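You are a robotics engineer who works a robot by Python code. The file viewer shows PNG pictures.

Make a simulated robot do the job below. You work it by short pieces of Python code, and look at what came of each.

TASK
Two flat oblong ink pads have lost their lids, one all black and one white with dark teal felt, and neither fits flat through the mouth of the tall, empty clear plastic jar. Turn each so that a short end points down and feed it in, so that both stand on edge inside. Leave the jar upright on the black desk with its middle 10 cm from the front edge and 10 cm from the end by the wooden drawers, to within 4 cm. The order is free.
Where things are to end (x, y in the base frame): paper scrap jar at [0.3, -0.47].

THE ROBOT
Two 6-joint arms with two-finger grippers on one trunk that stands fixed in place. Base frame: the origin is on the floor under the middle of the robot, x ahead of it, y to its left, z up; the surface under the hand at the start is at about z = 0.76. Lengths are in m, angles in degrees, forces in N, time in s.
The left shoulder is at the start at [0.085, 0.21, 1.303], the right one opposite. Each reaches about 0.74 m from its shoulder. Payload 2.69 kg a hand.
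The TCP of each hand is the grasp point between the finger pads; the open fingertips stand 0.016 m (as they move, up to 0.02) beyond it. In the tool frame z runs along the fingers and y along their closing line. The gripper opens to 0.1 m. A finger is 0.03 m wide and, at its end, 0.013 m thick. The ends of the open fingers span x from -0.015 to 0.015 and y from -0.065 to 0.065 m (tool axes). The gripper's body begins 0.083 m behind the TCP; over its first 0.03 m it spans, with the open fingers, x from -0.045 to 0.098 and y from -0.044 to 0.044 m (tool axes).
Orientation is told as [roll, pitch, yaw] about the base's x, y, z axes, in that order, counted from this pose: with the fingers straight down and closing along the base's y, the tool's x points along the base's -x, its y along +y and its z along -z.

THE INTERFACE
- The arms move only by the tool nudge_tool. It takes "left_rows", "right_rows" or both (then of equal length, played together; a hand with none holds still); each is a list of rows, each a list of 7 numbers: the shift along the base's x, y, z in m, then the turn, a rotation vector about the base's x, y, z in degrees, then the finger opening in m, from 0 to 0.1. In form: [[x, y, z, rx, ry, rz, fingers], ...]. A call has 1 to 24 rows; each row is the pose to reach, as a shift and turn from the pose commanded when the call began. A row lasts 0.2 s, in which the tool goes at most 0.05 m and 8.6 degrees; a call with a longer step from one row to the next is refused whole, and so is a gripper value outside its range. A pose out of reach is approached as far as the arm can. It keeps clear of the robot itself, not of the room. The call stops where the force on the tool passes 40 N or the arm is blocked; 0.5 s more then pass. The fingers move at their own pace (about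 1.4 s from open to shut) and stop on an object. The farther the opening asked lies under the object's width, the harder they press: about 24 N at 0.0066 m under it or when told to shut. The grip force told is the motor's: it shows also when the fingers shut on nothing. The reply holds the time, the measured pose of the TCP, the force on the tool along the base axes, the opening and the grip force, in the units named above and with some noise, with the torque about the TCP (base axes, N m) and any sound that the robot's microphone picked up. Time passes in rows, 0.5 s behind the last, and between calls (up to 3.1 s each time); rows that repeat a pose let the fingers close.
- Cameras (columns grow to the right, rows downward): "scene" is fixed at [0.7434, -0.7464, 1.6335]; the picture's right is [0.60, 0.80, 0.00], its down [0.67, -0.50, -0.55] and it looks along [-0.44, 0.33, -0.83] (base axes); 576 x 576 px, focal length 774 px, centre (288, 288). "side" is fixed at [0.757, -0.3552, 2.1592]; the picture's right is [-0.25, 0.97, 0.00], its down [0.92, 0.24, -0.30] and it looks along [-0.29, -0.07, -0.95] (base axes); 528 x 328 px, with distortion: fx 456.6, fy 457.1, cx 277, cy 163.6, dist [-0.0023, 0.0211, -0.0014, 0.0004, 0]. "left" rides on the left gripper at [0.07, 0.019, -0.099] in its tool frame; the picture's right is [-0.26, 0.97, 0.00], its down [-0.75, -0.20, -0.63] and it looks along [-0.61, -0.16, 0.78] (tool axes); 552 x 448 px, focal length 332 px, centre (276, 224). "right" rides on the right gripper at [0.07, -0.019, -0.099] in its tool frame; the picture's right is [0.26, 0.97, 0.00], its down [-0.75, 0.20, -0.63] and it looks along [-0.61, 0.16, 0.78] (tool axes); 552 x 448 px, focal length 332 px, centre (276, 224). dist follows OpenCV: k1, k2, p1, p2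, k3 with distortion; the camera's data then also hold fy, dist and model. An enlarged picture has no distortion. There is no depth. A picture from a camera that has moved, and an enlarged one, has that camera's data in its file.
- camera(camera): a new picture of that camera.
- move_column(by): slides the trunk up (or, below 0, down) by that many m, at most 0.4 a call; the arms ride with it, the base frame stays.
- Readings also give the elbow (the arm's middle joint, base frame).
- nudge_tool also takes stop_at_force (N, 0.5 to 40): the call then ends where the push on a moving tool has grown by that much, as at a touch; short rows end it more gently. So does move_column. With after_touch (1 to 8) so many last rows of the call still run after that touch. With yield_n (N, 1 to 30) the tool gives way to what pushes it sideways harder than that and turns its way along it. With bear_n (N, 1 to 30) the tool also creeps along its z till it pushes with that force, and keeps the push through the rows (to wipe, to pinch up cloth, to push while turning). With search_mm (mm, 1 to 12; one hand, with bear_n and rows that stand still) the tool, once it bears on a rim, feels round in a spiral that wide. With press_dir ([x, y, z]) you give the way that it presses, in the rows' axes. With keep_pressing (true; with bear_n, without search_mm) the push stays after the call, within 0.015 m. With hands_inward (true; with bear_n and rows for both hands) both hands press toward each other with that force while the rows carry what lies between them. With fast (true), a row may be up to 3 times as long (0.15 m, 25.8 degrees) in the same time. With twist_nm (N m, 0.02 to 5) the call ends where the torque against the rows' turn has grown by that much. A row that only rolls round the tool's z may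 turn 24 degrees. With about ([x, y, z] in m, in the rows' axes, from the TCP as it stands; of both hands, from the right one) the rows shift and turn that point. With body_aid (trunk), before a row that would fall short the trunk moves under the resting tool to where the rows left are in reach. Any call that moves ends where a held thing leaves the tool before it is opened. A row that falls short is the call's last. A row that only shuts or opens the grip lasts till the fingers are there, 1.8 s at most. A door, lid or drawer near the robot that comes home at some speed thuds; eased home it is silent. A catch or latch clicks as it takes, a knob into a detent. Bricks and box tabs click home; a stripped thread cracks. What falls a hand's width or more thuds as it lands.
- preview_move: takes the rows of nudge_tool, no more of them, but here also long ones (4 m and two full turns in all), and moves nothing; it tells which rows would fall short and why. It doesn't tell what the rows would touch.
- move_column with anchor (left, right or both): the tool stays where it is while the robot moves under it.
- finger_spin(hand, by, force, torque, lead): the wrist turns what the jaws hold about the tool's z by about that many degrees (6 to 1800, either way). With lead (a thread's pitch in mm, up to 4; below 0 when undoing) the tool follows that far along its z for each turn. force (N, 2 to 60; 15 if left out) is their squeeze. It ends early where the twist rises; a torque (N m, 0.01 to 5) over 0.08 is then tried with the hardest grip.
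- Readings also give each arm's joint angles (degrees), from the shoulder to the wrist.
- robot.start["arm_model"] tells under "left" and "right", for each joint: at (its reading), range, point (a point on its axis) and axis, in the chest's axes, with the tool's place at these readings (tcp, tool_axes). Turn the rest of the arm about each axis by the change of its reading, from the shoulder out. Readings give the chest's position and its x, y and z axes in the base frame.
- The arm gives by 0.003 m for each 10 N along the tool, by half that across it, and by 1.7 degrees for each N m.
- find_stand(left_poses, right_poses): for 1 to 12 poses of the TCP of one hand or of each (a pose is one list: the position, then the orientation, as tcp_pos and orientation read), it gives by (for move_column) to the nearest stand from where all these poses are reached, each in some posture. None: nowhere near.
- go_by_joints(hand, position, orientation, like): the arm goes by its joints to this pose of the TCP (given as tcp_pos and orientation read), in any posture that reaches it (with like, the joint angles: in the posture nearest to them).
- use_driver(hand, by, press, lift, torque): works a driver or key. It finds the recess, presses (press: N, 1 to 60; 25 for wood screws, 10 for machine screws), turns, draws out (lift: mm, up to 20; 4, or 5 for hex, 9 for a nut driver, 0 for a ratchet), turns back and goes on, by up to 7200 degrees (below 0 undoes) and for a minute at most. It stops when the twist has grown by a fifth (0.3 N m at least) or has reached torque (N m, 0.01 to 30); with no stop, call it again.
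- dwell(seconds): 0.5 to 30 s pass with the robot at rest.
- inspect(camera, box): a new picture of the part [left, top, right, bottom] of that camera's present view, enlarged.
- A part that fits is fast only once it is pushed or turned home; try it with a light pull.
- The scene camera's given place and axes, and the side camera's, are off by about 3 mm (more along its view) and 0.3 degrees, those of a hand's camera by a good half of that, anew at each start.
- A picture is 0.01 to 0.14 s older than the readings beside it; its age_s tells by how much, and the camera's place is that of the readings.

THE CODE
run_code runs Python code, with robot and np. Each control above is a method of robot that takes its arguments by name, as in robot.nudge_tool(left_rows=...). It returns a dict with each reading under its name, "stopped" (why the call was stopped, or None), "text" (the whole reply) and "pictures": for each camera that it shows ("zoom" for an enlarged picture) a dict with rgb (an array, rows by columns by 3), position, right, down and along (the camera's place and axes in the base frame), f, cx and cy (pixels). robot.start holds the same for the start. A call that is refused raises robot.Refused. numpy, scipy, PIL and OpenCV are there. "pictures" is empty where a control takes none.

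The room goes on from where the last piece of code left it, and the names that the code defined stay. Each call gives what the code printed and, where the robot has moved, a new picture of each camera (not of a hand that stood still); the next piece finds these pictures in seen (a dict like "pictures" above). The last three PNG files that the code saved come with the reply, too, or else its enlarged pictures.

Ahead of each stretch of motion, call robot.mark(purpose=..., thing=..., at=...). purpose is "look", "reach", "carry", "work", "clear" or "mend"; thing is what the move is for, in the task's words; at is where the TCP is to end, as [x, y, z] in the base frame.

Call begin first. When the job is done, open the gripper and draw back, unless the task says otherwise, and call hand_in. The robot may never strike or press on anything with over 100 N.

Request:
begin()

```text
The code runs in /workdir/runs/start0.
clock: 0.0
left_tcp_pos: [0.563, 0.2116, 0.9698]
left_orientation: [0.0, 0.0, 0.0]
left_wrist_force: [0.3, 0.5, 0.1]
left_wrist_torque: [0.01, -0.01, -0.01]
left_gripper_width: 0.0999
left_gripper_force: 0.0
left_joint angles: [50.8, 5.4, 0.0, 57.5, 9.9, -106.0, 12.0]
left_elbow: [0.3196, 0.1967, 1.1347]
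right_tcp_pos: [0.3214, -0.4014, 0.9841]
right_orientation: [0.0, 0.0, -0.2]
right_wrist_force: [-0.2, -0.2, -0.1]
right_wrist_torque: [-0.02, -0.01, -0.02]
right_gripper_width: 0.0998
right_gripper_force: 0.2
right_joint angles: [-3.3, 54.9, 0.0, 127.7, 59.2, -107.9, 30.8]
right_elbow: [0.0817, -0.4504, 1.1279]
trunk travel left (down, up): [-0.854, 0.086]
chest position: [0.0009, 0.0004, 1.2955]
chest axes: [[1.0, -0.0004, -0.0001], [0.0004, 1.0, 0.0001], [0.0001, -0.0001, 1.0]]
at 0 s; pictures: scene, right, left, side
```

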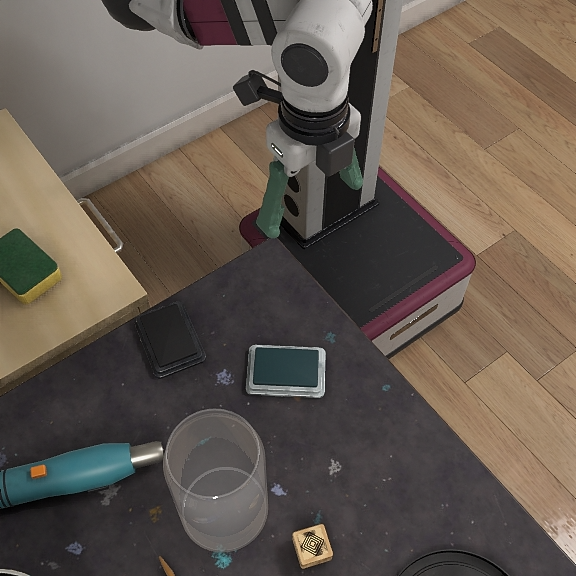

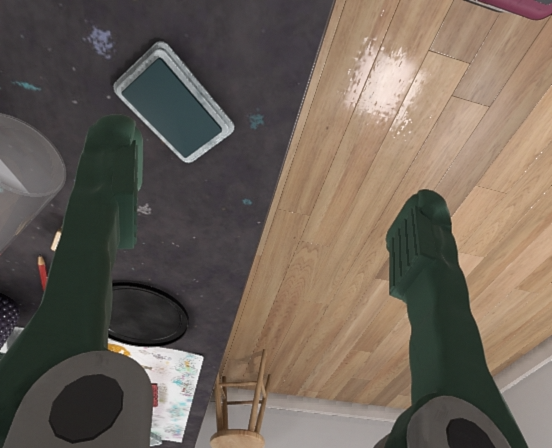

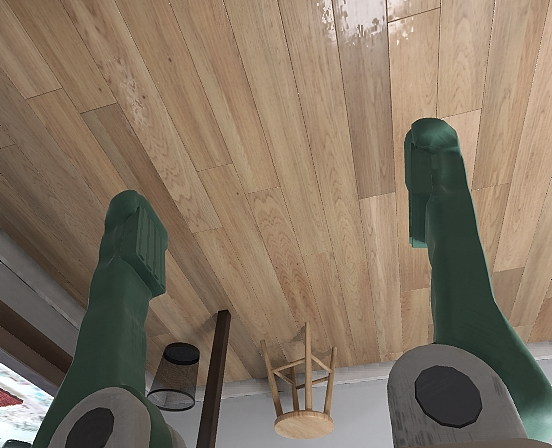

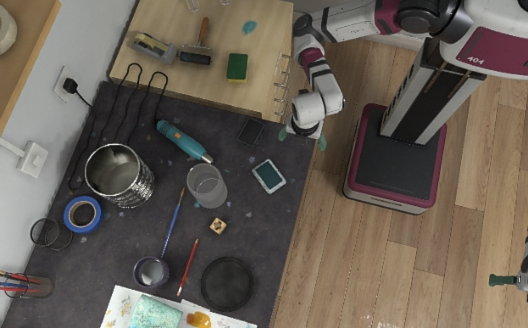

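```python
from PIL import Image
import json
print(robot.start.keys())
for k,v in robot.start['pictures'].items():
    print(k,{a:b for a,b in v.items() if a!='rgb'})
print(robot.start['arm_model'])
z1=robot.inspect(camera='scene',box=[120,280,220,390])
z2=robot.inspect(camera='scene',box=[235,320,340,420])
z3=robot.inspect(camera='scene',box=[135,395,300,560])
for z in (z1,z2,z3):
    v=z['pictures']['zoom'];print(v['rgb'].shape,{a:b for a,b in v.items() if a!='rgb'})
```

```text
dict_keys(['stopped', 'text', 'clock', 'left_tcp_pos', 'left_orientation', 'left_wrist_force', 'left_wrist_torque', 'left_gripper_width', 'left_gripper_force', 'left_joint angles', 'left_elbow', 'right_tcp_pos', 'right_orientation', 'right_wrist_force', 'right_wrist_torque', 'right_gripper_width', 'right_gripper_force', 'right_joint angles', 'right_elbow', 'trunk travel left (down, up)', 'chest position', 'chest axes', 'pictures', 'arm_model'])
scene {'position': array([ 0.7434, -0.7464,  1.6335]), 'right': array([0.5955, 0.8034, 0.    ]), 'down': array([ 0.6708, -0.4972, -0.5503]), 'along': array([-0.4421,  0.3277, -0.8349]), 'f': 773.5, 'cx': 288.0, 'cy': 288.0, 'age_s': 0.104}
right {'position': array([ 0.2494, -0.4205,  1.0827]), 'right': array([-2.562e-01,  9.666e-01, -1.000e-04]), 'down': array([0.7509, 0.199 , 0.6296]), 'along': array([ 0.6086,  0.1613, -0.7769]), 'f': 331.8, 'cx': 276.0, 'cy': 224.0, 'age_s': 0.108}
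left {'position': array([0.4915, 0.2297, 1.0678]), 'right': array([ 0.2582,  0.9661, -0.0014]), 'down': array([ 0.7501, -0.1996,  0.6305]), 'along': array([ 0.6088, -0.1639, -0.7762]), 'f': 331.8, 'cx': 276.0, 'cy': 224.0, 'age_s': 0.091}
side {'position': array([ 0.757 , -0.3552,  2.1592]), 'right': array([-0.2515,  0.9679,  0.    ]), 'down': array([ 0.9241,  0.2401, -0.2974]), 'along': array([-0.2878, -0.0748, -0.9548]), 'f': 456.6, 'cx': 277.0, 'cy': 163.6, 'fy': 457.1, 'dist': array([-0.0023,  0.0211, -0.0014,  0.0004,  0.    ]), 'model': 'radial', 'age_s': 0.091}
{'left': {'at': [50.82, 5.4, 0.0, 57.52, 9.92, -105.97, 11.98], 'range': [[-66.0, 170.0], [-23.0, 147.0], [0.0, 0.0], [2.0, 144.0], [-164.0, 164.0], [-115.0, 115.0], [-172.0, 172.0]], 'point': [[0.0698, 0.1482, 0.0001], [0.0845, 0.2103, 0.0067], [0.15, 0.2093, -0.0495], [0.3202, 0.2005, -0.1602], [0.3993, 0.1885, -0.1655], [0.5616, 0.2122, -0.1214], [0.5617, 0.2122, -0.1764]], 'axis': [[0.0, -0.9554, -0.2954], [0.6316, -0.229, 0.7407], [0.0, 0.0, 0.0], [-0.1583, -0.9734, -0.1659], [-0.9404, 0.1998, -0.2752], [-0.2078, -0.9782, -0.0003], [-0.0002, -0.0002, 1.0]], 'slides': [False, False, False, False, False, False, False], 'tcp': [0.5617, 0.2122, -0.3264], 'tool_axes': [[-1.0, 0.0003, -0.0002], [0.0003, 1.0, 0.0002], [0.0002, 0.0002, -1.0]]}, 'right': {'at': [-3.33, 54.9, 0.0, 127.71, 59.16, -107.88, 30.78], 'range': [[-66.0, 170.0], [-23.0, 147.0], [0.0, 0.0], [2.0, 144.0], [-164.0, 164.0], [-115.0, 115.0], [-172.0, 172.0]], 'point': [[0.0698, -0.1479, 0.0001], [0.0687, -0.2121, 0.0001], [0.0647, -0.2827, -0.0494], [0.083, -0.4478, -0.1664], [0.1604, -0.4293, -0.1567], [0.3204, -0.4003, -0.1076], [0.3204, -0.4003, -0.1626]], 'axis': [[0.0, -0.9553, 0.2956], [-0.9983, 0.0172, 0.0554], [0.0, 0.0, 0.0], [0.0355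, -0.5753, 0.8172], [0.8179, 0.4866, 0.3071], [0.5112, -0.8594, 0.0002], [0.0002, -0.0001, -1.0]], 'slides': [False, False, False, False, False, False, False], 'tcp': [0.3204, -0.4003, -0.3126], 'tool_axes': [[-1.0, 0.0005, -0.0002], [0.0005, 1.0, -0.0001], [0.0002, -0.0001, -1.0]]}}
(576, 576, 3) {'position': array([ 0.7434, -0.7464,  1.6335]), 'right': array([0.5955, 0.8034, 0.    ]), 'down': array([ 0.6708, -0.4972, -0.5503]), 'along': array([-0.4421,  0.3277, -0.8349]), 'f': 4050.5, 'cx': 905.9, 'cy': 41.9, 'age_s': 0.104}
(576, 576, 3) {'position': array([ 0.7434, -0.7464,  1.6335]), 'right': array([0.5955, 0.8034, 0.    ]), 'down': array([ 0.6708, -0.4972, -0.5503]), 'along': array([-0.4421,  0.3277, -0.8349]), 'f': 4243.4, 'cx': 290.7, 'cy': -161.8, 'age_s': 0.104}
(576, 576, 3) {'position': array([ 0.7434, -0.7464,  1.6335]), 'right': array([0.5955, 0.8034, 0.    ]), 'down': array([ 0.6708, -0.4972, -0.5503]), 'along': array([-0.4421,  0.3277, -0.8349]), 'f': 2700.3, 'cx': 534.1, 'cy': -373.5, 'age_s': 0.104}
at 0 s; pictures: 002_zoom.png, 003_zoom.png, 004_zoom.png
```

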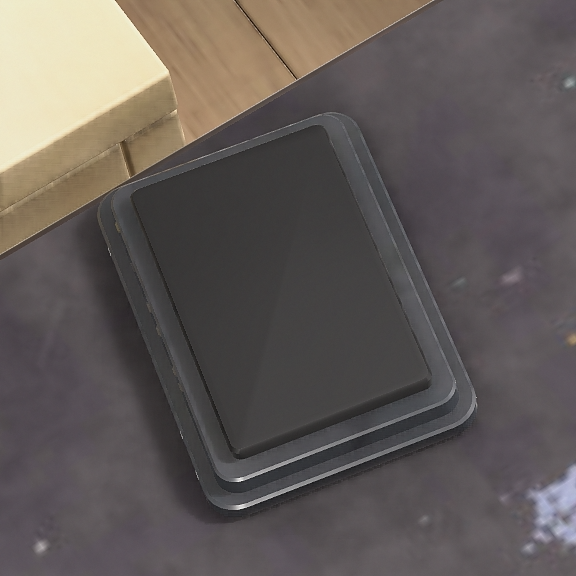

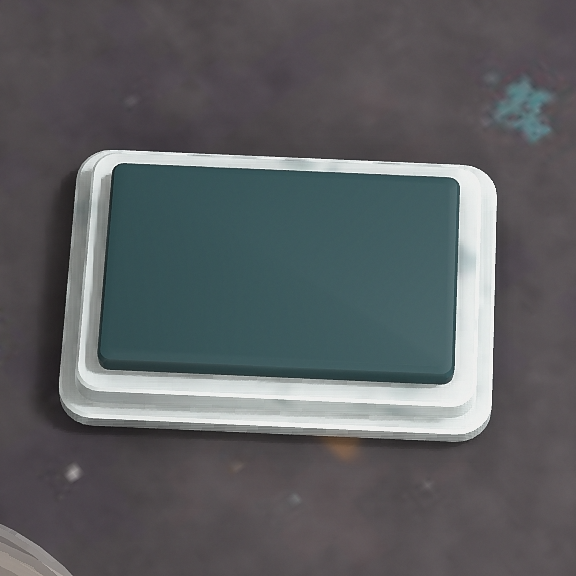

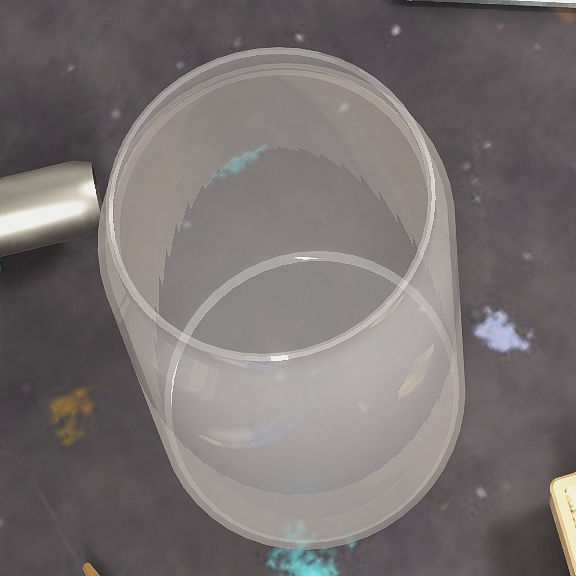

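```python
z4=robot.inspect(camera='side',box=[170,100,300,230])
z5=robot.inspect(camera='right',box=[100,30,245,175])
z6=robot.inspect(camera='side',box=[175,155,240,220])
Z={}
for i,z in enumerate((z1,z2,z3,z4,z5,z6)):
    Z[i+1]=z['pictures']['zoom']
for z in (z4,z5,z6):
    v=z['pictures']['zoom'];print(v['rgb'].shape,{a:b for a,b in v.items() if a!='rgb'})
```

```text
(328, 528, 3) {'position': array([ 0.757 , -0.3552,  2.1592]), 'right': array([-0.2515,  0.9679,  0.    ]), 'down': array([ 0.9241,  0.2401, -0.2974]), 'along': array([-0.2878, -0.0748, -0.9548]), 'f': 1154.4, 'cx': 370.1, 'cy': 160.3, 'age_s': 0.091}
(448, 552, 3) {'position': array([ 0.2494, -0.4205,  1.0827]), 'right': array([-2.562e-01,  9.666e-01, -1.000e-04]), 'down': array([0.7509, 0.199 , 0.6296]), 'along': array([ 0.6086,  0.1613, -0.7769]), 'f': 1025.0, 'cx': 595.8, 'cy': 599.4, 'age_s': 0.108}
(328, 528, 3) {'position': array([ 0.757 , -0.3552,  2.1592]), 'right': array([-0.2515,  0.9679,  0.    ]), 'down': array([ 0.9241,  0.2401, -0.2974]), 'along': array([-0.2878, -0.0748, -0.9548]), 'f': 2307.4, 'cx': 615.4, 'cy': 43.1, 'age_s': 0.091}
at 0 s; pictures: 005_zoom.png, 006_zoom.png, 007_zoom.png
```

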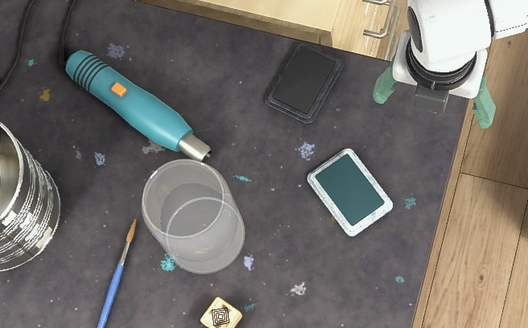

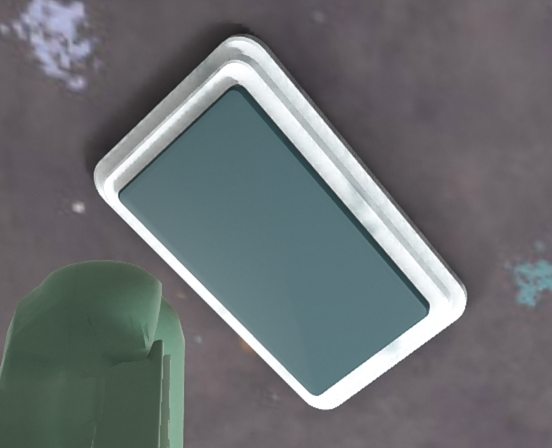

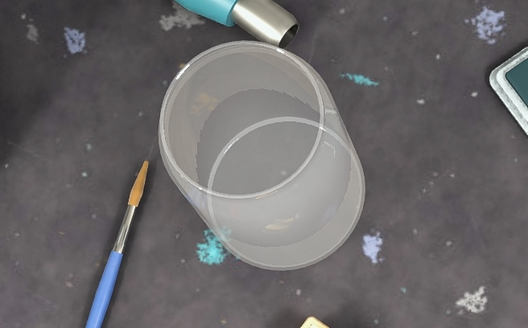

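```python
np.set_printoptions(precision=4,suppress=True)
def ray(c,u,v):
    d=np.array(c['along'])+np.array(c['right'])*(u-c['cx'])/c['f']+np.array(c['down'])*(v-c['cy'])/c.get('fy',c['f'])
    return np.array(c['position']),d/np.linalg.norm(d)
def onz(c,u,v,z):
    p,d=ray(c,u,v);return p+d*(z-p[2])/d[2]
def proj(c,P):
    q=np.array(P)-np.array(c['position'])
    z=q@np.array(c['along'])
    return np.stack([c['cx']+c['f']*(q@np.array(c['right']))/z, c['cy']+c.get('fy',c['f'])*(q@np.array(c['down']))/z],-1)
def tri(*obs):
    A=np.zeros((3,3));b=np.zeros(3)
    for c,u,v in obs:
        p,d=ray(c,u,v);M=np.eye(3)-np.outer(d,d);A+=M;b+=M@p
    X=np.linalg.solve(A,b)
    e=[np.linalg.norm(np.cross(X-ray(c,u,v)[0],ray(c,u,v)[1])) for c,u,v in obs]
    return X,np.array(e)
# teal felt corners
print('teal felt')
for a,b,c in [((114,163),(239,84),(347,153)),((460,177),(429,314),(385,202)),((455,375),(317,396),(353,225)),((99,360),(118,193),(315,174))]:
    print(tri((Z[2],*a),(Z[5],*b)),tri((Z[2],*a),(Z[4],*c))[0])
print('dots')
print(tri((Z[2],72,472),(Z[5],78,207)))
print(tri((Z[2],523,108),(Z[5],538,281)),tri((Z[2],523,108),(Z[4],410,203)))
print(tri((Z[3],500,331),(Z[6],372,247)))
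P=robot.start['pictures']
print('desk corner',onz(P['scene'],278,238,0.76),onz(P['scene'],575,570,0.76),onz(P['scene'],0,394,0.76))
for zz in (0.76,0.765):
  print(zz,'teal base',[onz(Z[2],*p,zz) for p in [(78,149),(498,167),(492,436),(57,417)]])
  print('black base',[onz(Z[1],*p,zz) for p in [(92,195),(348,106),(482,416),(210,516)]])
```

```text
teal felt
(array([ 0.3384, -0.4969,  0.7789]), array([0.0001, 0.0001])) [ 0.3363 -0.4947  0.7727]
(array([ 0.3894, -0.4364,  0.781 ]), array([0.0005, 0.0005])) [ 0.3862 -0.4324  0.7717]
(array([ 0.4277, -0.4675,  0.7795]), array([0.0005, 0.0005])) [ 0.4244 -0.4636  0.7692]
(array([ 0.3771, -0.5289,  0.779 ]), array([0.0006, 0.0006])) [ 0.3735 -0.5263  0.7704]
dots
(array([ 0.3903, -0.546 ,  0.765 ]), array([0.0004, 0.0004]))
(array([ 0.3769, -0.4061,  0.7641]), array([0.0004, 0.0004])) (array([ 0.3744, -0.4028,  0.7554]), array([0.0013, 0.0013]))
(array([ 0.4991, -0.578 ,  0.7579]), array([0.0014, 0.0014]))
desk corner [ 0.2045 -0.3645  0.76  ] [ 0.7631 -0.3714  0.76  ] [ 0.1946 -0.7844  0.76  ]
0.76 teal base [array([ 0.3214, -0.4959,  0.76  ]), array([ 0.384 , -0.4195,  0.76  ]), array([ 0.4377, -0.4633,  0.76  ]), array([ 0.3754, -0.5394,  0.76  ])]
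black base [array([ 0.1958, -0.5959,  0.76  ]), array([ 0.2117, -0.5298,  0.76  ]), array([ 0.307 , -0.5514,  0.76  ]), array([ 0.2909, -0.6187,  0.76  ])]
0.765 teal base [array([ 0.3238, -0.4973,  0.765 ]), array([ 0.3861, -0.4214,  0.765 ]), array([ 0.4394, -0.4649,  0.765 ]), array([ 0.3775, -0.5406,  0.765 ])]
black base [array([ 0.199 , -0.5967,  0.765 ]), array([ 0.2147, -0.5311,  0.765 ]), array([ 0.3095, -0.5525,  0.765 ]), array([ 0.2935, -0.6194,  0.765 ])]
at 0 s; pictures: none, as the robot has not moved
```

```python
from scipy.optimize import least_squares
from PIL import ImageDraw
def fitc(obs,z0):
    def res(p):
        r=[]
        for c,pts in obs:
            for u,v in pts:
                X=onz(c,u,v,p[2]); r.append(np.hypot(X[0]-p[0],X[1]-p[1])-p[3])
        return r
    s=least_squares(res,[0.5,-0.62,z0,0.045]);return s.x,np.abs(s.fun).max()
rim3=[(283,47),(106,215),(436,195),(275,362),(150,100),(400,298),(160,323),(400,100)]
rim6=[(243,41),(160,118),(326,118),(240,198)]
print(fitc([(Z[3],rim3),(Z[6],rim6)],0.9))
b3=[(315,251),(165,405),(465,395),(310,549)]
b6=[(287,117),(207,192),(366,195),(287,270)]
print(fitc([(Z[3],b3),(Z[6],b6)],0.76))
def big(c,name,polys=(),s=2):
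    im=Image.fromarray(c['rgb']).resize((c['rgb'].shape[1]*s,c['rgb'].shape[0]*s),Image.LANCZOS);d=ImageDraw.Draw(im)
    for pl in polys:
        q=proj(c,pl)*s
        d.line([tuple(x) for x in q],fill=(255,0,0),width=1)
    im.save(name)
def circ(x,y,z,r):
    t=np.linspace(0,2*np.pi,65);return np.c_[x+r*np.cos(t),y+r*np.sin(t),z+0*t]
a=fitc([(Z[3],rim3),(Z[6],rim6)],0.9)[0];b=fitc([(Z[3],b3),(Z[6],b6)],0.76)[0]
big(Z[3],'a.png',[circ(*a),circ(*b)]);big(Z[6],'b.png',[circ(*a),circ(*b)])
z7=robot.inspect(camera='scene',box=[160,400,270,510]);Z[7]=z7['pictures']['zoom'];big(Z[7],'c.png')
```

```text
(array([ 0.4797, -0.6397,  0.9309,  0.0452]), np.float64(0.0014182928753418006))
(array([ 0.4797, -0.6392,  0.7573,  0.0492]), np.float64(0.0011007928570855446))
at 0 s; pictures: a.png, b.png, c.png
```

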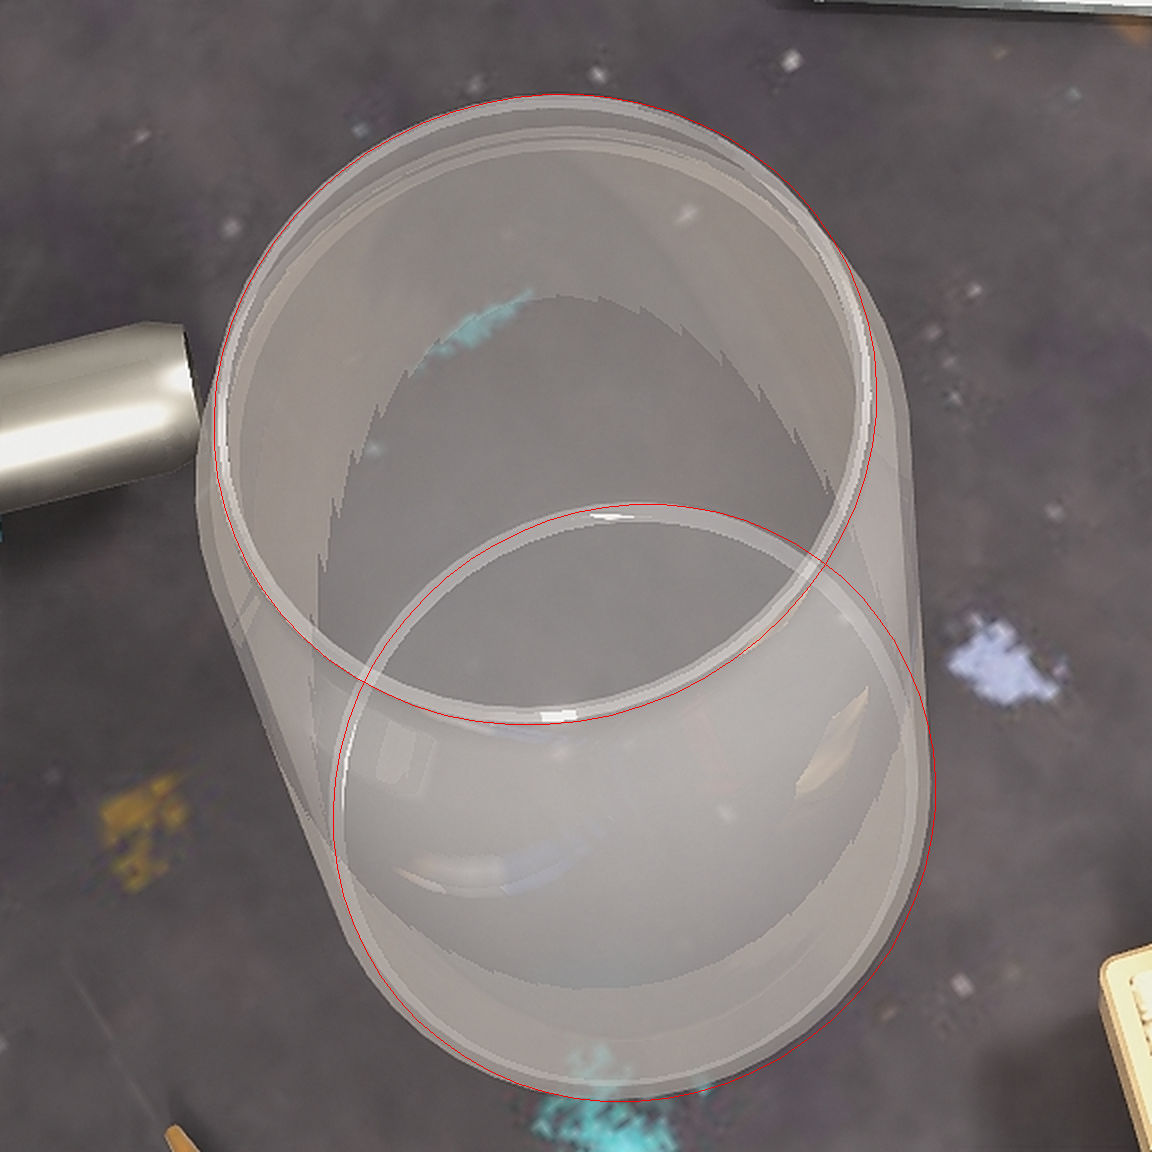

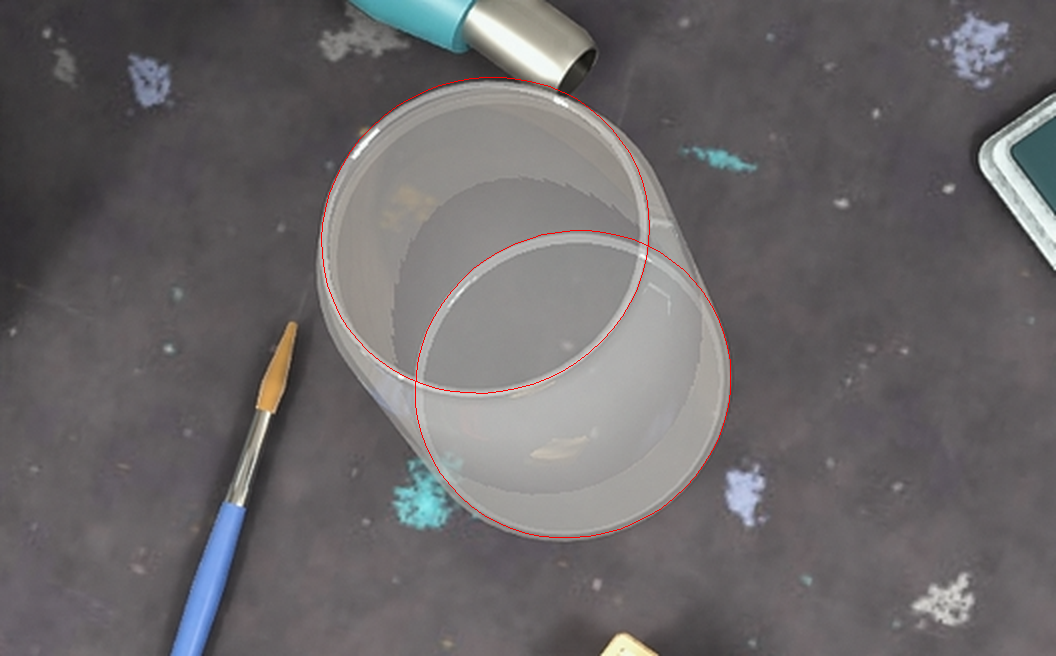

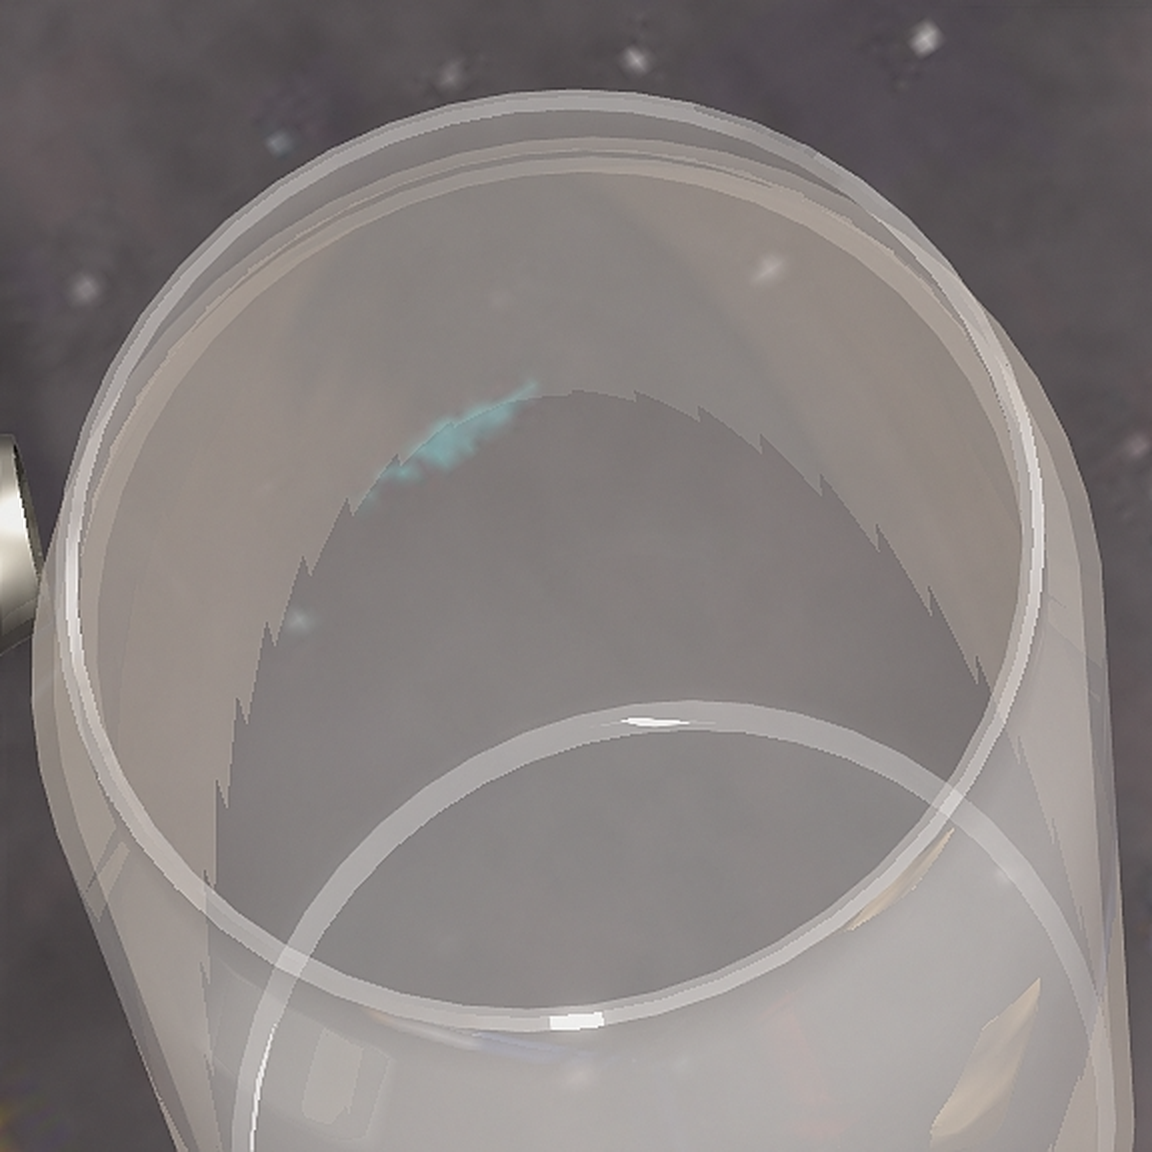

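```python
Z[8]=robot.inspect(camera='scene',box=[225,60,405,245])['pictures']['zoom'];big(Z[8],'a.png')
Z[9]=robot.inspect(camera='side',box=[220,70,340,160])['pictures']['zoom'];big(Z[9],'b.png')
Z[10]=robot.inspect(camera='right',box=[350,175,500,315])['pictures']['zoom'];big(Z[10],'c.png')
print('drawer corner',tri((Z[1],170,72),(Z[4],331,31)))
```

```text
drawer corner (array([ 0.174 , -0.5601,  0.7567]), array([0.0005, 0.0005]))
at 0 s; pictures: a.png, b.png, c.png
```

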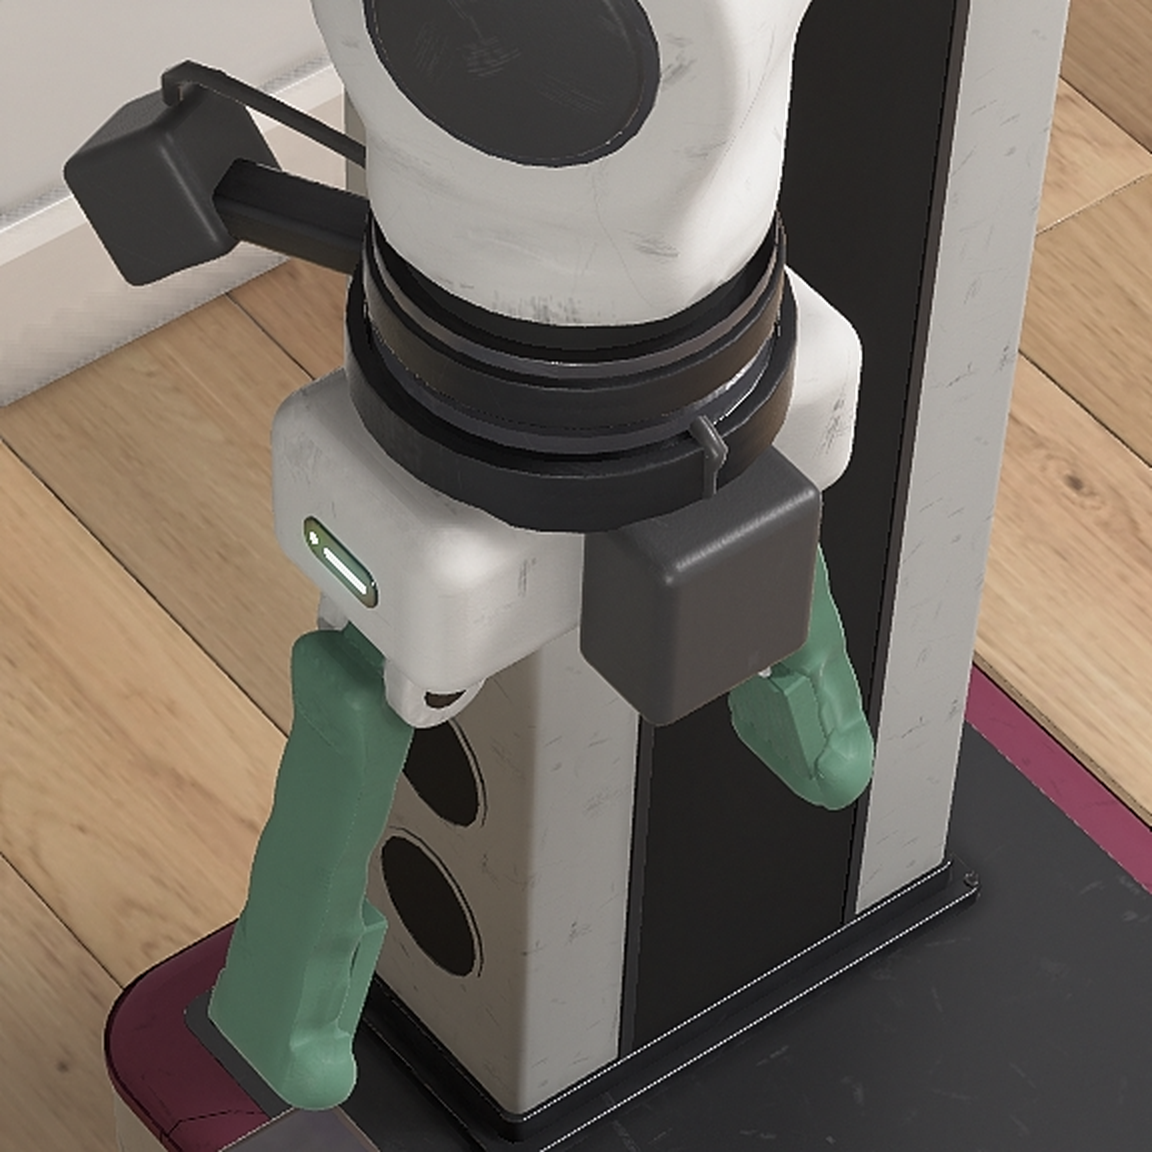

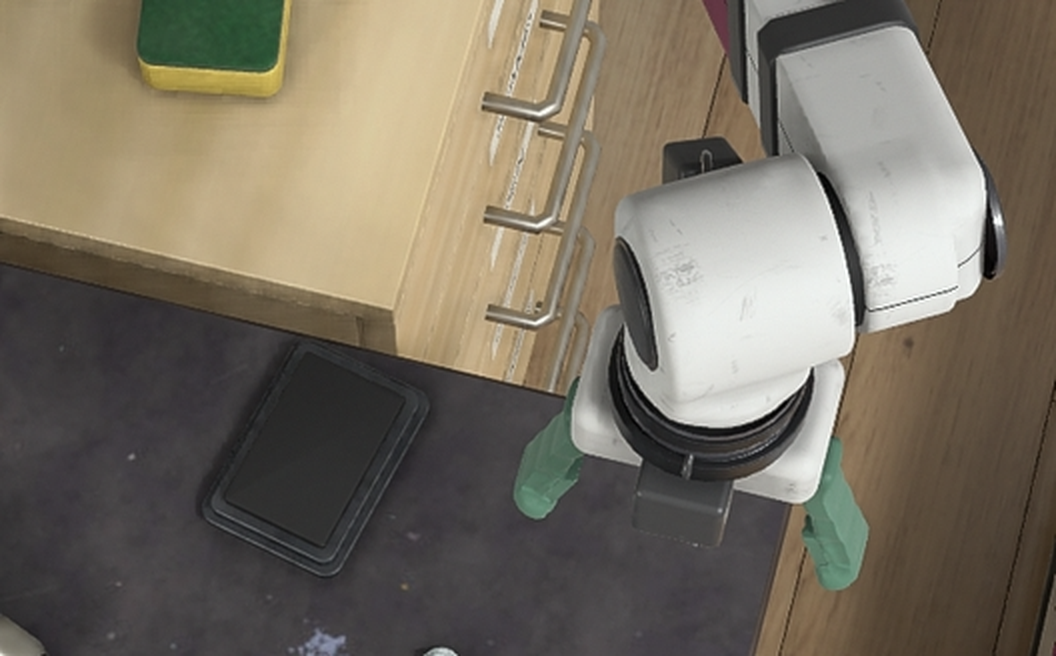

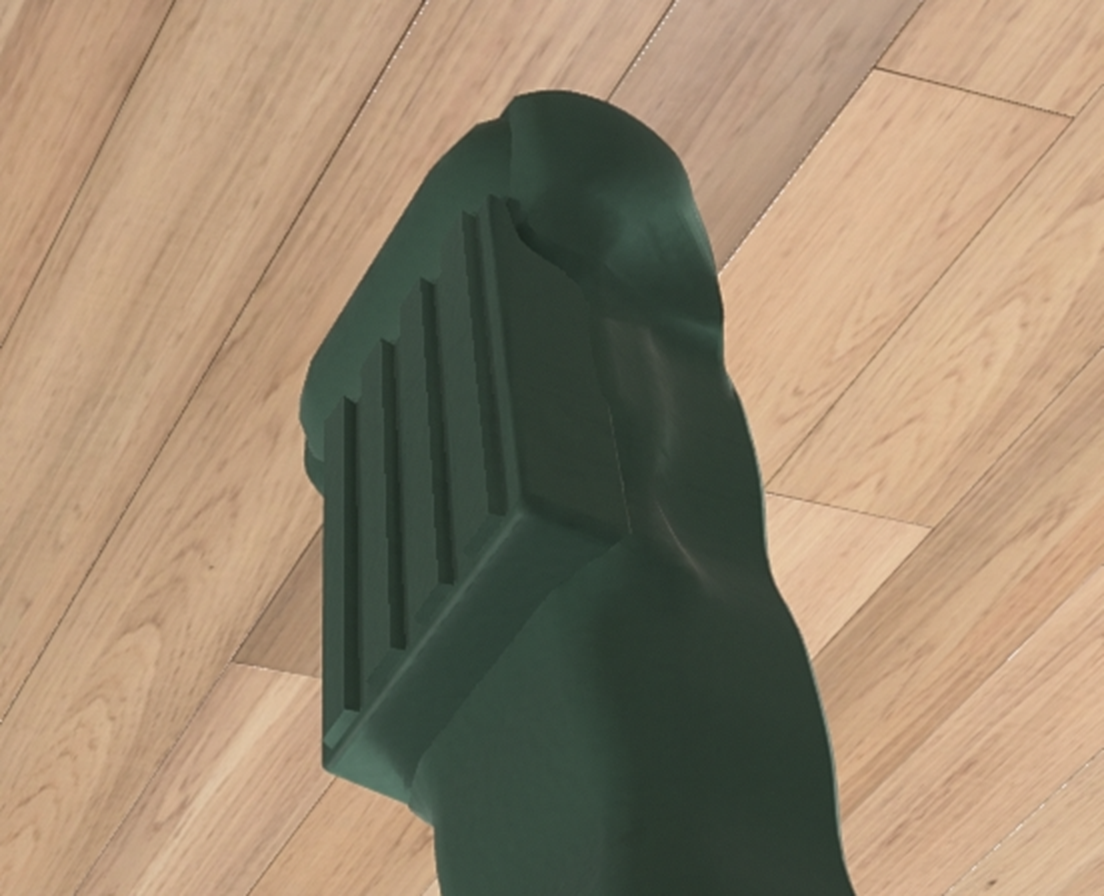

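```python
from scipy.spatial.transform import Rotation as Ro, Slerp
AM=robot.start['arm_model']['right']
R0=np.diag([-1.,1,-1])
def Rz(a):return Ro.from_euler('z',a,degrees=True).as_matrix()
def Ry(a):return Ro.from_euler('y',a,degrees=True).as_matrix()
def Rx(a):return Ro.from_euler('x',a,degrees=True).as_matrix()
def o2R(o):return Ro.from_euler('xyz',o,degrees=True).as_matrix()@R0
def R2o(R):return Ro.from_matrix(R@R0.T).as_euler('xyz',degrees=True)
idx=[0,1,3,4,5,6]
lo=np.array([AM['range'][i][0] for i in idx]);hi=np.array([AM['range'][i][1] for i in idx])
q0=np.array([AM['at'][i] for i in idx])
def fk(q,cz=1.2955,full=False):
    R=np.eye(3);t=np.array([0.0009,0.0004,cz]);pts=[]
    for k,i in enumerate(idx):
        a=np.array(AM['axis'][i]);a/=np.linalg.norm(a);p=np.array(AM['point'][i])
        pts.append(R@p+t)
        r=Ro.from_rotvec(a*np.radians(q[k]-AM['at'][i])).as_matrix()
        t=t+R@(p-r@p);R=R@r
    if full:return pts
    return R@np.array(AM['tcp'])+t,R@np.array(AM['tool_axes']).T
def ik(p,R,q,cz):
    def res(q):
        a,b=fk(q,cz);return np.r_[(a-p)*1000,Ro.from_matrix(b@R.T).as_rotvec(degrees=True)*3]
    s=least_squares(res,np.clip(q,lo+.01,hi-.01),bounds=(lo,hi),max_nfev=60);return s.x,np.linalg.norm(s.fun)
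J=np.array([0.48,-0.64])
def u(a):return np.array([np.cos(np.radians(a)),np.sin(np.radians(a)),0])
Bc=np.array([0.2514,-0.574,0.78]);Tc=np.array([0.3796,-0.4795,0.78])
np.set_printoptions(precision=3,suppress=True,linewidth=150)
for cz in (1.2955,1.25,1.21,1.17):
    print('cz',cz)
    print(' black',*ik(Bc+0.044*u(-13),Rz(-13)@R0,q0,cz))
    print(' teal ',*ik(Tc+0.044*u(50.6),Rz(50.6)@R0,q0,cz))
    for h in (0,-13,-30,-45):
        R=Rz(h)@Ry(-90)@R0
        for z in (1.05,0.955):
            print('  ins',h,z,*ik(np.r_[J,z]-0.03*u(h),R,q0,cz))
        q,e=ik(np.array([0.3,-0.47,0.94])-0.01*u(h),R,q0,cz)
        print('  tgt',h,q,e,fk(q,cz,True)[2])
```

```text
cz 1.2955
 black [ 14.981  43.387  35.166  48.098 -64.664 -21.364] 5.857240462087172e-13
 teal  [ 20.771  27.075  51.558  27.337 -75.518 -61.86 ] 2.2680080546083366e-13
  ins 0 1.05 [ 8.363 52.153 27.585 -5.789 55.678 55.151] 1.3141866473948404e-13
  ins 0 0.955 [15.124 43.422 10.82  -6.068 58.423 45.081] 30.139404489341405
  tgt 0 [-34.083  31.371  82.392  11.96   41.49   20.01 ] 3.6041911442432304e-13 [-0.073 -0.351  1.084]
  ins -13 1.05 [-8.073 53.539 71.355 41.3   19.019 15.169] 1.5273759365446742e-13
  ins -13 0.955 [15.685 39.857 13.86   5.444 52.354 35.733] 5.029942934636961
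  tgt -13 [-37.118  26.653  98.408  39.215  28.314  -9.772] 2.8686113415825803e-13 [-0.09  -0.328  1.081]
  ins -30 1.05 [  -7.487   56.869   62.75  -107.296  -21.253  170.993] 4.752379471094393e-13
  ins -30 0.955 [ -0.378  41.451  66.063  81.862  22.385 -35.573] 2.22177468858843e-12
  tgt -30 [ -34.49    30.569   84.204 -120.753  -39.791  161.991] 4.3288278189538996e-13 [-0.076 -0.347  1.083]
  ins -45 1.05 [ -2.253  44.66   68.297 -71.305 -32.992 123.137] 1.836901530528478e-12
  ins -45 0.955 [   5.75    39.052   40.327 -109.97   -33.82   161.127] 6.71272295142603e-12
  tgt -45 [ -30.443   19.716   85.834 -106.299  -45.341  139.588] 3.051763581264908e-13 [-0.061 -0.3    1.052]
cz 1.25
 black [  4.17   49.08   59.965  51.508 -74.544  -8.883] 1.7626128955359542e-12
 teal  [ 16.569  30.314  68.278  29.77  -87.02  -56.579] 9.551680759349501e-13
  ins 0 1.05 [-1.688 58.471 48.403  1.637 42.873 57.273] 5.073254712806798e-12
  ins 0 0.955 [16.117 47.11  10.336 -8.247 62.688 49.525] 12.868551891857605
  tgt 0 [-41.042  37.713  98.341  24.763  33.329  11.895] 6.401174062766176e-13 [-0.098 -0.372  1.073]
  ins -13 1.05 [-14.951  67.487  86.354  86.898  16.352 -17.245] 3.7370041523283773e-13
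  ins -13 0.955 [ 0.764 45.134 48.483 16.438 32.628 31.879] 2.380756320294345e-13
  tgt -13 [ -41.879   46.47    93.247 -122.31   -36.249  172.   ] 12.9798136404096 [-0.089 -0.405  1.1  ]
  ins -30 1.05 [-10.997  61.655  71.008 -87.259 -20.816 155.25 ] 2.6763023764482696e-13
  ins -30 0.955 [  -3.768   50.393   55.49  -114.574  -23.234  172.   ] 10.775654970538277
  tgt -30 [ -38.877   34.141   95.424 -108.692  -37.895  151.116] 4.636949518063353e-13 [-0.092 -0.359  1.058]
  ins -45 1.05 [ -3.914  48.568  78.876 -55.372 -36.826 108.609] 4.243109381795791e-13
  ins -45 0.955 [  0.844  41.528  55.187 -90.995 -31.677 142.349] 4.0915197269119054e-13
  tgt -45 [-33.722  21.166  97.898 -96.037 -43.859 127.231] 1.194582182294174e-12 [-0.076 -0.305  1.016]
cz 1.21
 black [ -0.789  54.944  72.046  56.482 -79.082  -2.122] 6.778152805614772e-13
 teal  [ 14.953  33.73   78.931  33.252 -95.067 -52.318] 4.0491518211894733e-13
  ins 0 1.05 [-7.51  64.811 59.599  9.486 35.849 56.867] 6.929555371101296e-13
  ins 0 0.955 [13.303 50.829 17.549 -8.33  61.566 54.115] 1.8169764304518575e-12
  tgt 0 [ -48.699   60.596  100.297 -115.935  -37.768  172.   ] 33.251807530463985 [-0.082 -0.446  1.123]
  ins -13 1.05 [-19.782  78.663  91.84  105.153  20.451 -24.635] 4.48593561833932e-12
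  ins -13 0.955 [-6.474 51.451 67.104 33.856 21.28  20.668] 5.2871085551311775e-12
  tgt -13 [ -46.179   53.955   98.417 -115.646  -39.114  172.   ] 3.1449752551033674 [-0.09  -0.427  1.095]
  ins -30 1.05 [-13.892  66.668  77.894 -70.057 -22.471 142.562] 3.175073895402782e-13
  ins -30 0.955 [  -6.757   55.648   61.31  -109.475  -21.592  172.   ] 1.39659662017709
  tgt -30 [-42.244  37.884 104.56  -97.286 -38.235 141.086] 6.993827473361026e-13 [-0.103 -0.372  1.037]
  ins -45 1.05 [ -4.813  53.236  86.904 -43.789 -41.491  99.75 ] 8.614103336384203e-14
  ins -45 0.955 [ -1.783  43.992  65.92  -74.948 -32.483 126.637] 3.5356676023117167e-11
  tgt -45 [-35.677  22.664 107.852 -86.296 -44.188 115.689] 3.7510062548594674e-13 [-0.085 -0.31   0.984]
cz 1.17
 black [ -4.645  61.824  80.933  62.808 -81.355   3.546] 1.3202799487428352e-13
 teal  [  14.478   37.751   87.484   37.933 -101.846  -47.824] 1.6767251422675404e-12
  ins 0 1.05 [-13.332  72.538  68.939  21.891  30.575  52.735] 2.546168940867451e-12
  ins 0 0.955 [ 0.883 56.312 43.134 -0.77  46.18  56.857] 3.03187795458371e-13
  tgt 0 [ -54.487   70.277  104.073 -108.2    -44.797  172.   ] 24.884601113259826 [-0.069 -0.465  1.128]
  ins -13 1.05 [-21.976  83.176  77.876 -84.153 -20.716 172.   ] 30.243636318750255
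  ins -13 0.955 [-13.026  62.899  83.098  74.877  15.672  -9.63 ] 1.594249535180391e-13
  tgt -13 [ -51.642   62.395  104.734 -104.994  -43.45   167.562] 3.849194104358164e-13 [-0.086 -0.448  1.097]
  ins -30 1.05 [-17.343  73.693  84.035 -56.237 -25.751 135.502] 7.12327567729025e-13
  ins -30 0.955 [ -9.894  60.025  68.354 -93.955 -20.688 160.493] 1.8364095051521173e-13
  tgt -30 [-45.4    42.734 113.375 -85.841 -40.828 131.688] 3.3305684592533576e-13 [-0.108 -0.388  1.019]
  ins -45 1.05 [ -5.478  59.22   93.559 -34.16  -46.539  94.697] 1.3043396966851243e-12
  ins -45 0.955 [ -3.46   47.131  75.543 -60.311 -35.338 112.922] 2.6644275467214086e-13
  tgt -45 [-36.735  24.616 117.507 -76.219 -46.357 103.895] 7.894719094201077e-13 [-0.089 -0.319  0.951]
at 0 s; pictures: none, as the robot has not moved
```

```python
from math import comb
def bez(P,s):
    P=np.array(P,float);n=len(P)-1
    return sum(comb(n,i)*s**i*(1-s)**(n-i)*P[i] for i in range(n+1))
def ease(t,a=0.25):
    t=np.clip(t,0,1);v=1/(1-a)
    return v*t*t/(2*a) if t<a else (1-v*(1-t)**2/(2*a) if t>1-a else v*(t-a/2))
def path(P,Ra,Rb,n,r0=0,r1=1,a=0.25):
    sl=Slerp([0,1],Ro.from_matrix([Ra,Rb]))
    return [(bez(P,ease(i/n,a)),sl(float(np.clip(ease((i/n-r0)/(r1-r0),a),0,1))).as_matrix()) for i in range(1,n+1)]
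def sim(W,q,cz=1.2955,pr=False):
    Q=[q];E=[]
    for p,R in W:
        q,e=ik(p,R,q,cz);Q.append(q);E.append(e)
        if pr:print(p,q.round(0),round(e,1))
    Q=np.array(Q);print('  end',q.round(0),'maxstep',np.abs(np.diff(Q,axis=0)).max(0).round(0),'min|q5|',np.abs(Q[:,4]).min().round(0),'minelb',Q[:,2].min().round(0),'maxq6',np.abs(Q[:,5]).max().round(0),'err',round(max(E),1))
    return q
Bg=Bc+0.044*u(-13);RB=Rz(-13)@R0
Tg=Tc-0.044*u(50.6);RT=Rz(50.6)@R0
up=np.array([0,0,1.])
for cz in (1.2955,1.24):
 for h in (-50,-60,-70):
    print(cz,h)
    RD=Rz(h)@Ry(-90)@R0; RU=Rz(h+180)@Ry(90)@R0
    q=ik(Bg,RB,q0,cz)[0]
    A=np.r_[J,1.048]-0.026*u(h)
    q=sim(path([Bg,Bg+0.15*up,np.r_[(Bg[:2]+A[:2])/2+[-.02,.04],1.08],A],RB,RD,22,0.1,1),q,cz)
    q=sim(path([A,A-0.095*up],RD,RD,5),q,cz)
    A1=A-0.095*up
    q=sim(path([A1,A1-0.06*u(h)+0.06*up,Tg+0.25*up,Tg+0.06*up],RD,RT,24,0,1),q,cz)
    A=np.r_[J,1.048]-0.004*u(h)
    q=ik(Tg,RT,q,cz)[0]
    q=sim(path([Tg,Tg+0.15*up,np.r_[(Tg[:2]+A[:2])/2+[-.02,.04],1.08],A],RT,RU,22,0.1,1),q,cz)
    q=sim(path([A,A-0.11*up],RU,RU,5),q,cz)
    A1=A-0.11*up;G=np.array([0.3,-0.47,0.94])
    q=sim(path([A1,A1+0.04*up,G+0.04*up,G],RU,RU,12),q,cz)
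```

```text
1.2955 -50
  end [  1.  42.  67. -68. -38. 117.] maxstep [ 6.  4. 11. 12.  6. 10.] min|q5| 38.0 minelb 35.0 maxq6 117.0 err 0.0
  end [   9.   37.   37. -104.  -37.  154.] maxstep [ 3.  1.  9. 10.  1. 10.] min|q5| 36.0 minelb 37.0 maxq6 154.0 err 0.0
  end [  7.  42.  73.  42. -85. -60.] maxstep [ 5.  5.  9. 21.  8. 23.] min|q5| 21.0 minelb 37.0 maxq6 154.0 err 0.0
  end [  5.  43.  59. -72. -34. -58.] maxstep [2. 1. 8. 9. 9. 8.] min|q5| 34.0 minelb 52.0 maxq6 90.0 err 0.0
  end [  20.   38.   14. -123.  -39.   -6.] maxstep [ 5.  2. 14. 14.  3. 15.] min|q5| 33.0 minelb 14.0 maxq6 58.0 err 0.0
  end [ -27.   18.   85. -101.  -48.  -46.] maxstep [ 7.  4. 14. 10.  3. 12.] min|q5| 37.0 minelb 14.0 maxq6 53.0 err 0.0
1.2955 -60
  end [  7.  37.  64. -65. -48. 108.] maxstep [ 6.  4. 11. 11.  4. 11.] min|q5| 48.0 minelb 35.0 maxq6 108.0 err 0.0
  end [ 15.  32.  32. -94. -45. 143.] maxstep [ 3.  1. 10.  8.  2. 10.] min|q5| 45.0 minelb 32.0 maxq6 143.0 err 0.0
  end [  7.  42.  73.  42. -85. -60.] maxstep [ 4.  4.  9. 15.  7. 18.] min|q5| 33.0 minelb 32.0 maxq6 143.0 err 0.0
  end [ 11.  38.  57. -67. -45. -67.] maxstep [2. 1. 7. 8. 8. 6.] min|q5| 45.0 minelb 52.0 maxq6 91.0 err 0.0
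  end [  29.   34.    2. -114.  -46.  -13.] maxstep [ 6.  1. 17. 14.  2. 16.] min|q5| 42.0 minelb 2.0 maxq6 67.0 err 1.3
  end [-23.  13.  83. -96. -56. -56.] maxstep [ 8.  4. 15. 10.  3. 12.] min|q5| 44.0 minelb 2.0 maxq6 62.0 err 0.0
1.2955 -70
  end [ 15.  33.  58. -65. -58. 106.] maxstep [ 5.  4. 11. 10.  3. 11.] min|q5| 58.0 minelb 35.0 maxq6 106.0 err 0.0
  end [ 24.  29.  20. -90. -53. 140.] maxstep [ 3.  1. 12.  7.  2. 10.] min|q5| 53.0 minelb 20.0 maxq6 140.0 err 0.0
  end [  7.  42.  73.  42. -85. -60.] maxstep [ 4.  4. 10. 12.  6. 16.] min|q5| 43.0 minelb 20.0 maxq6 140.0 err 0.0
  end [ 17.  35.  51. -66. -54. -70.] maxstep [2. 2. 7. 8. 8. 5.] min|q5| 54.0 minelb 51.0 maxq6 90.0 err 0.0
  end [  31.   31.    2. -100.  -49.  -26.] maxstep [ 8.  1. 21. 13.  2. 18.] min|q5| 49.0 minelb 2.0 maxq6 70.0 err 10.3
  end [-17.   9.  80. -92. -66. -61.] maxstep [ 9.  4. 20. 10.  4. 14.] min|q5| 49.0 minelb 2.0 maxq6 67.0 err 9.1
1.24 -50
  end [ -0.  46.  80. -51. -43. 101.] maxstep [14. 15.  8. 19. 10. 25.] min|q5| 31.0 minelb 63.0 maxq6 110.0 err 3.6
  end [  3.  39.  56. -82. -36. 131.] maxstep [1. 2. 7. 9. 2. 9.] min|q5| 36.0 minelb 56.0 maxq6 131.0 err 0.0
  end [  4.  49.  86.  49. -92. -52.] maxstep [ 7.  7.  8. 14. 11. 15.] min|q5| 30.0 minelb 56.0 maxq6 131.0 err 0.0
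  end [  3.  47.  73. -53. -39. -76.] maxstep [ 1.  2.  6.  8. 10.  7.] min|q5| 39.0 minelb 72.0 maxq6 95.0 err 0.0
  end [  9.  40.  43. -94. -33. -35.] maxstep [ 2.  2.  9. 12.  2. 12.] min|q5| 33.0 minelb 43.0 maxq6 76.0 err 0.0
  end [-31.  19.  99. -90. -47. -62.] maxstep [ 6.  4. 11.  7.  4.  9.] min|q5| 33.0 minelb 43.0 maxq6 69.0 err 0.0
1.24 -60
  end [  7.  41.  77. -52. -54.  94.] maxstep [ 7.  9.  8. 10.  7. 15.] min|q5| 47.0 minelb 63.0 maxq6 94.0 err 0.0
  end [  9.  34.  53. -75. -46. 121.] maxstep [1. 2. 7. 7. 2. 8.] min|q5| 46.0 minelb 53.0 maxq6 121.0 err 0.0
  end [  4.  49.  86.  49. -92. -52.] maxstep [ 6.  6.  8. 12. 10. 13.] min|q5| 41.0 minelb 53.0 maxq6 121.0 err 0.0
  end [ 10.  42.  70. -53. -50. -83.] maxstep [1. 2. 6. 8. 9. 7.] min|q5| 50.0 minelb 70.0 maxq6 97.0 err 0.0
  end [ 14.  35.  40. -84. -42. -48.] maxstep [ 2.  2.  9.  9.  3. 10.] min|q5| 42.0 minelb 40.0 maxq6 83.0 err 0.0
  end [-25.  13.  98. -87. -56. -70.] maxstep [ 6.  5. 12.  5.  4.  7.] min|q5| 42.0 minelb 40.0 maxq6 77.0 err 0.0
1.24 -70
  end [ 14.  36.  70. -55. -63.  93.] maxstep [ 6.  8.  9. 10.  7. 13.] min|q5| 58.0 minelb 63.0 maxq6 93.0 err 0.0
  end [ 17.  31.  46. -74. -55. 117.] maxstep [1. 2. 7. 5. 2. 7.] min|q5| 55.0 minelb 46.0 maxq6 117.0 err 0.0
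  end [  4.  49.  86.  49. -92. -52.] maxstep [ 5.  6.  9. 11.  8. 12.] min|q5| 51.0 minelb 46.0 maxq6 117.0 err 0.0
  end [ 16.  38.  64. -55. -59. -84.] maxstep [2. 2. 6. 9. 8. 7.] min|q5| 59.0 minelb 64.0 maxq6 97.0 err 0.0
  end [ 22.  32.  31. -81. -51. -51.] maxstep [ 2.  2. 10.  7.  2. 10.] min|q5| 51.0 minelb 31.0 maxq6 84.0 err 0.0
  end [-20.  10.  96. -86. -66. -76.] maxstep [ 6.  5. 13.  5.  4.  7.] min|q5| 51.0 minelb 31.0 maxq6 81.0 err 0.0
at 0 s; pictures: none, as the robot has not moved
```

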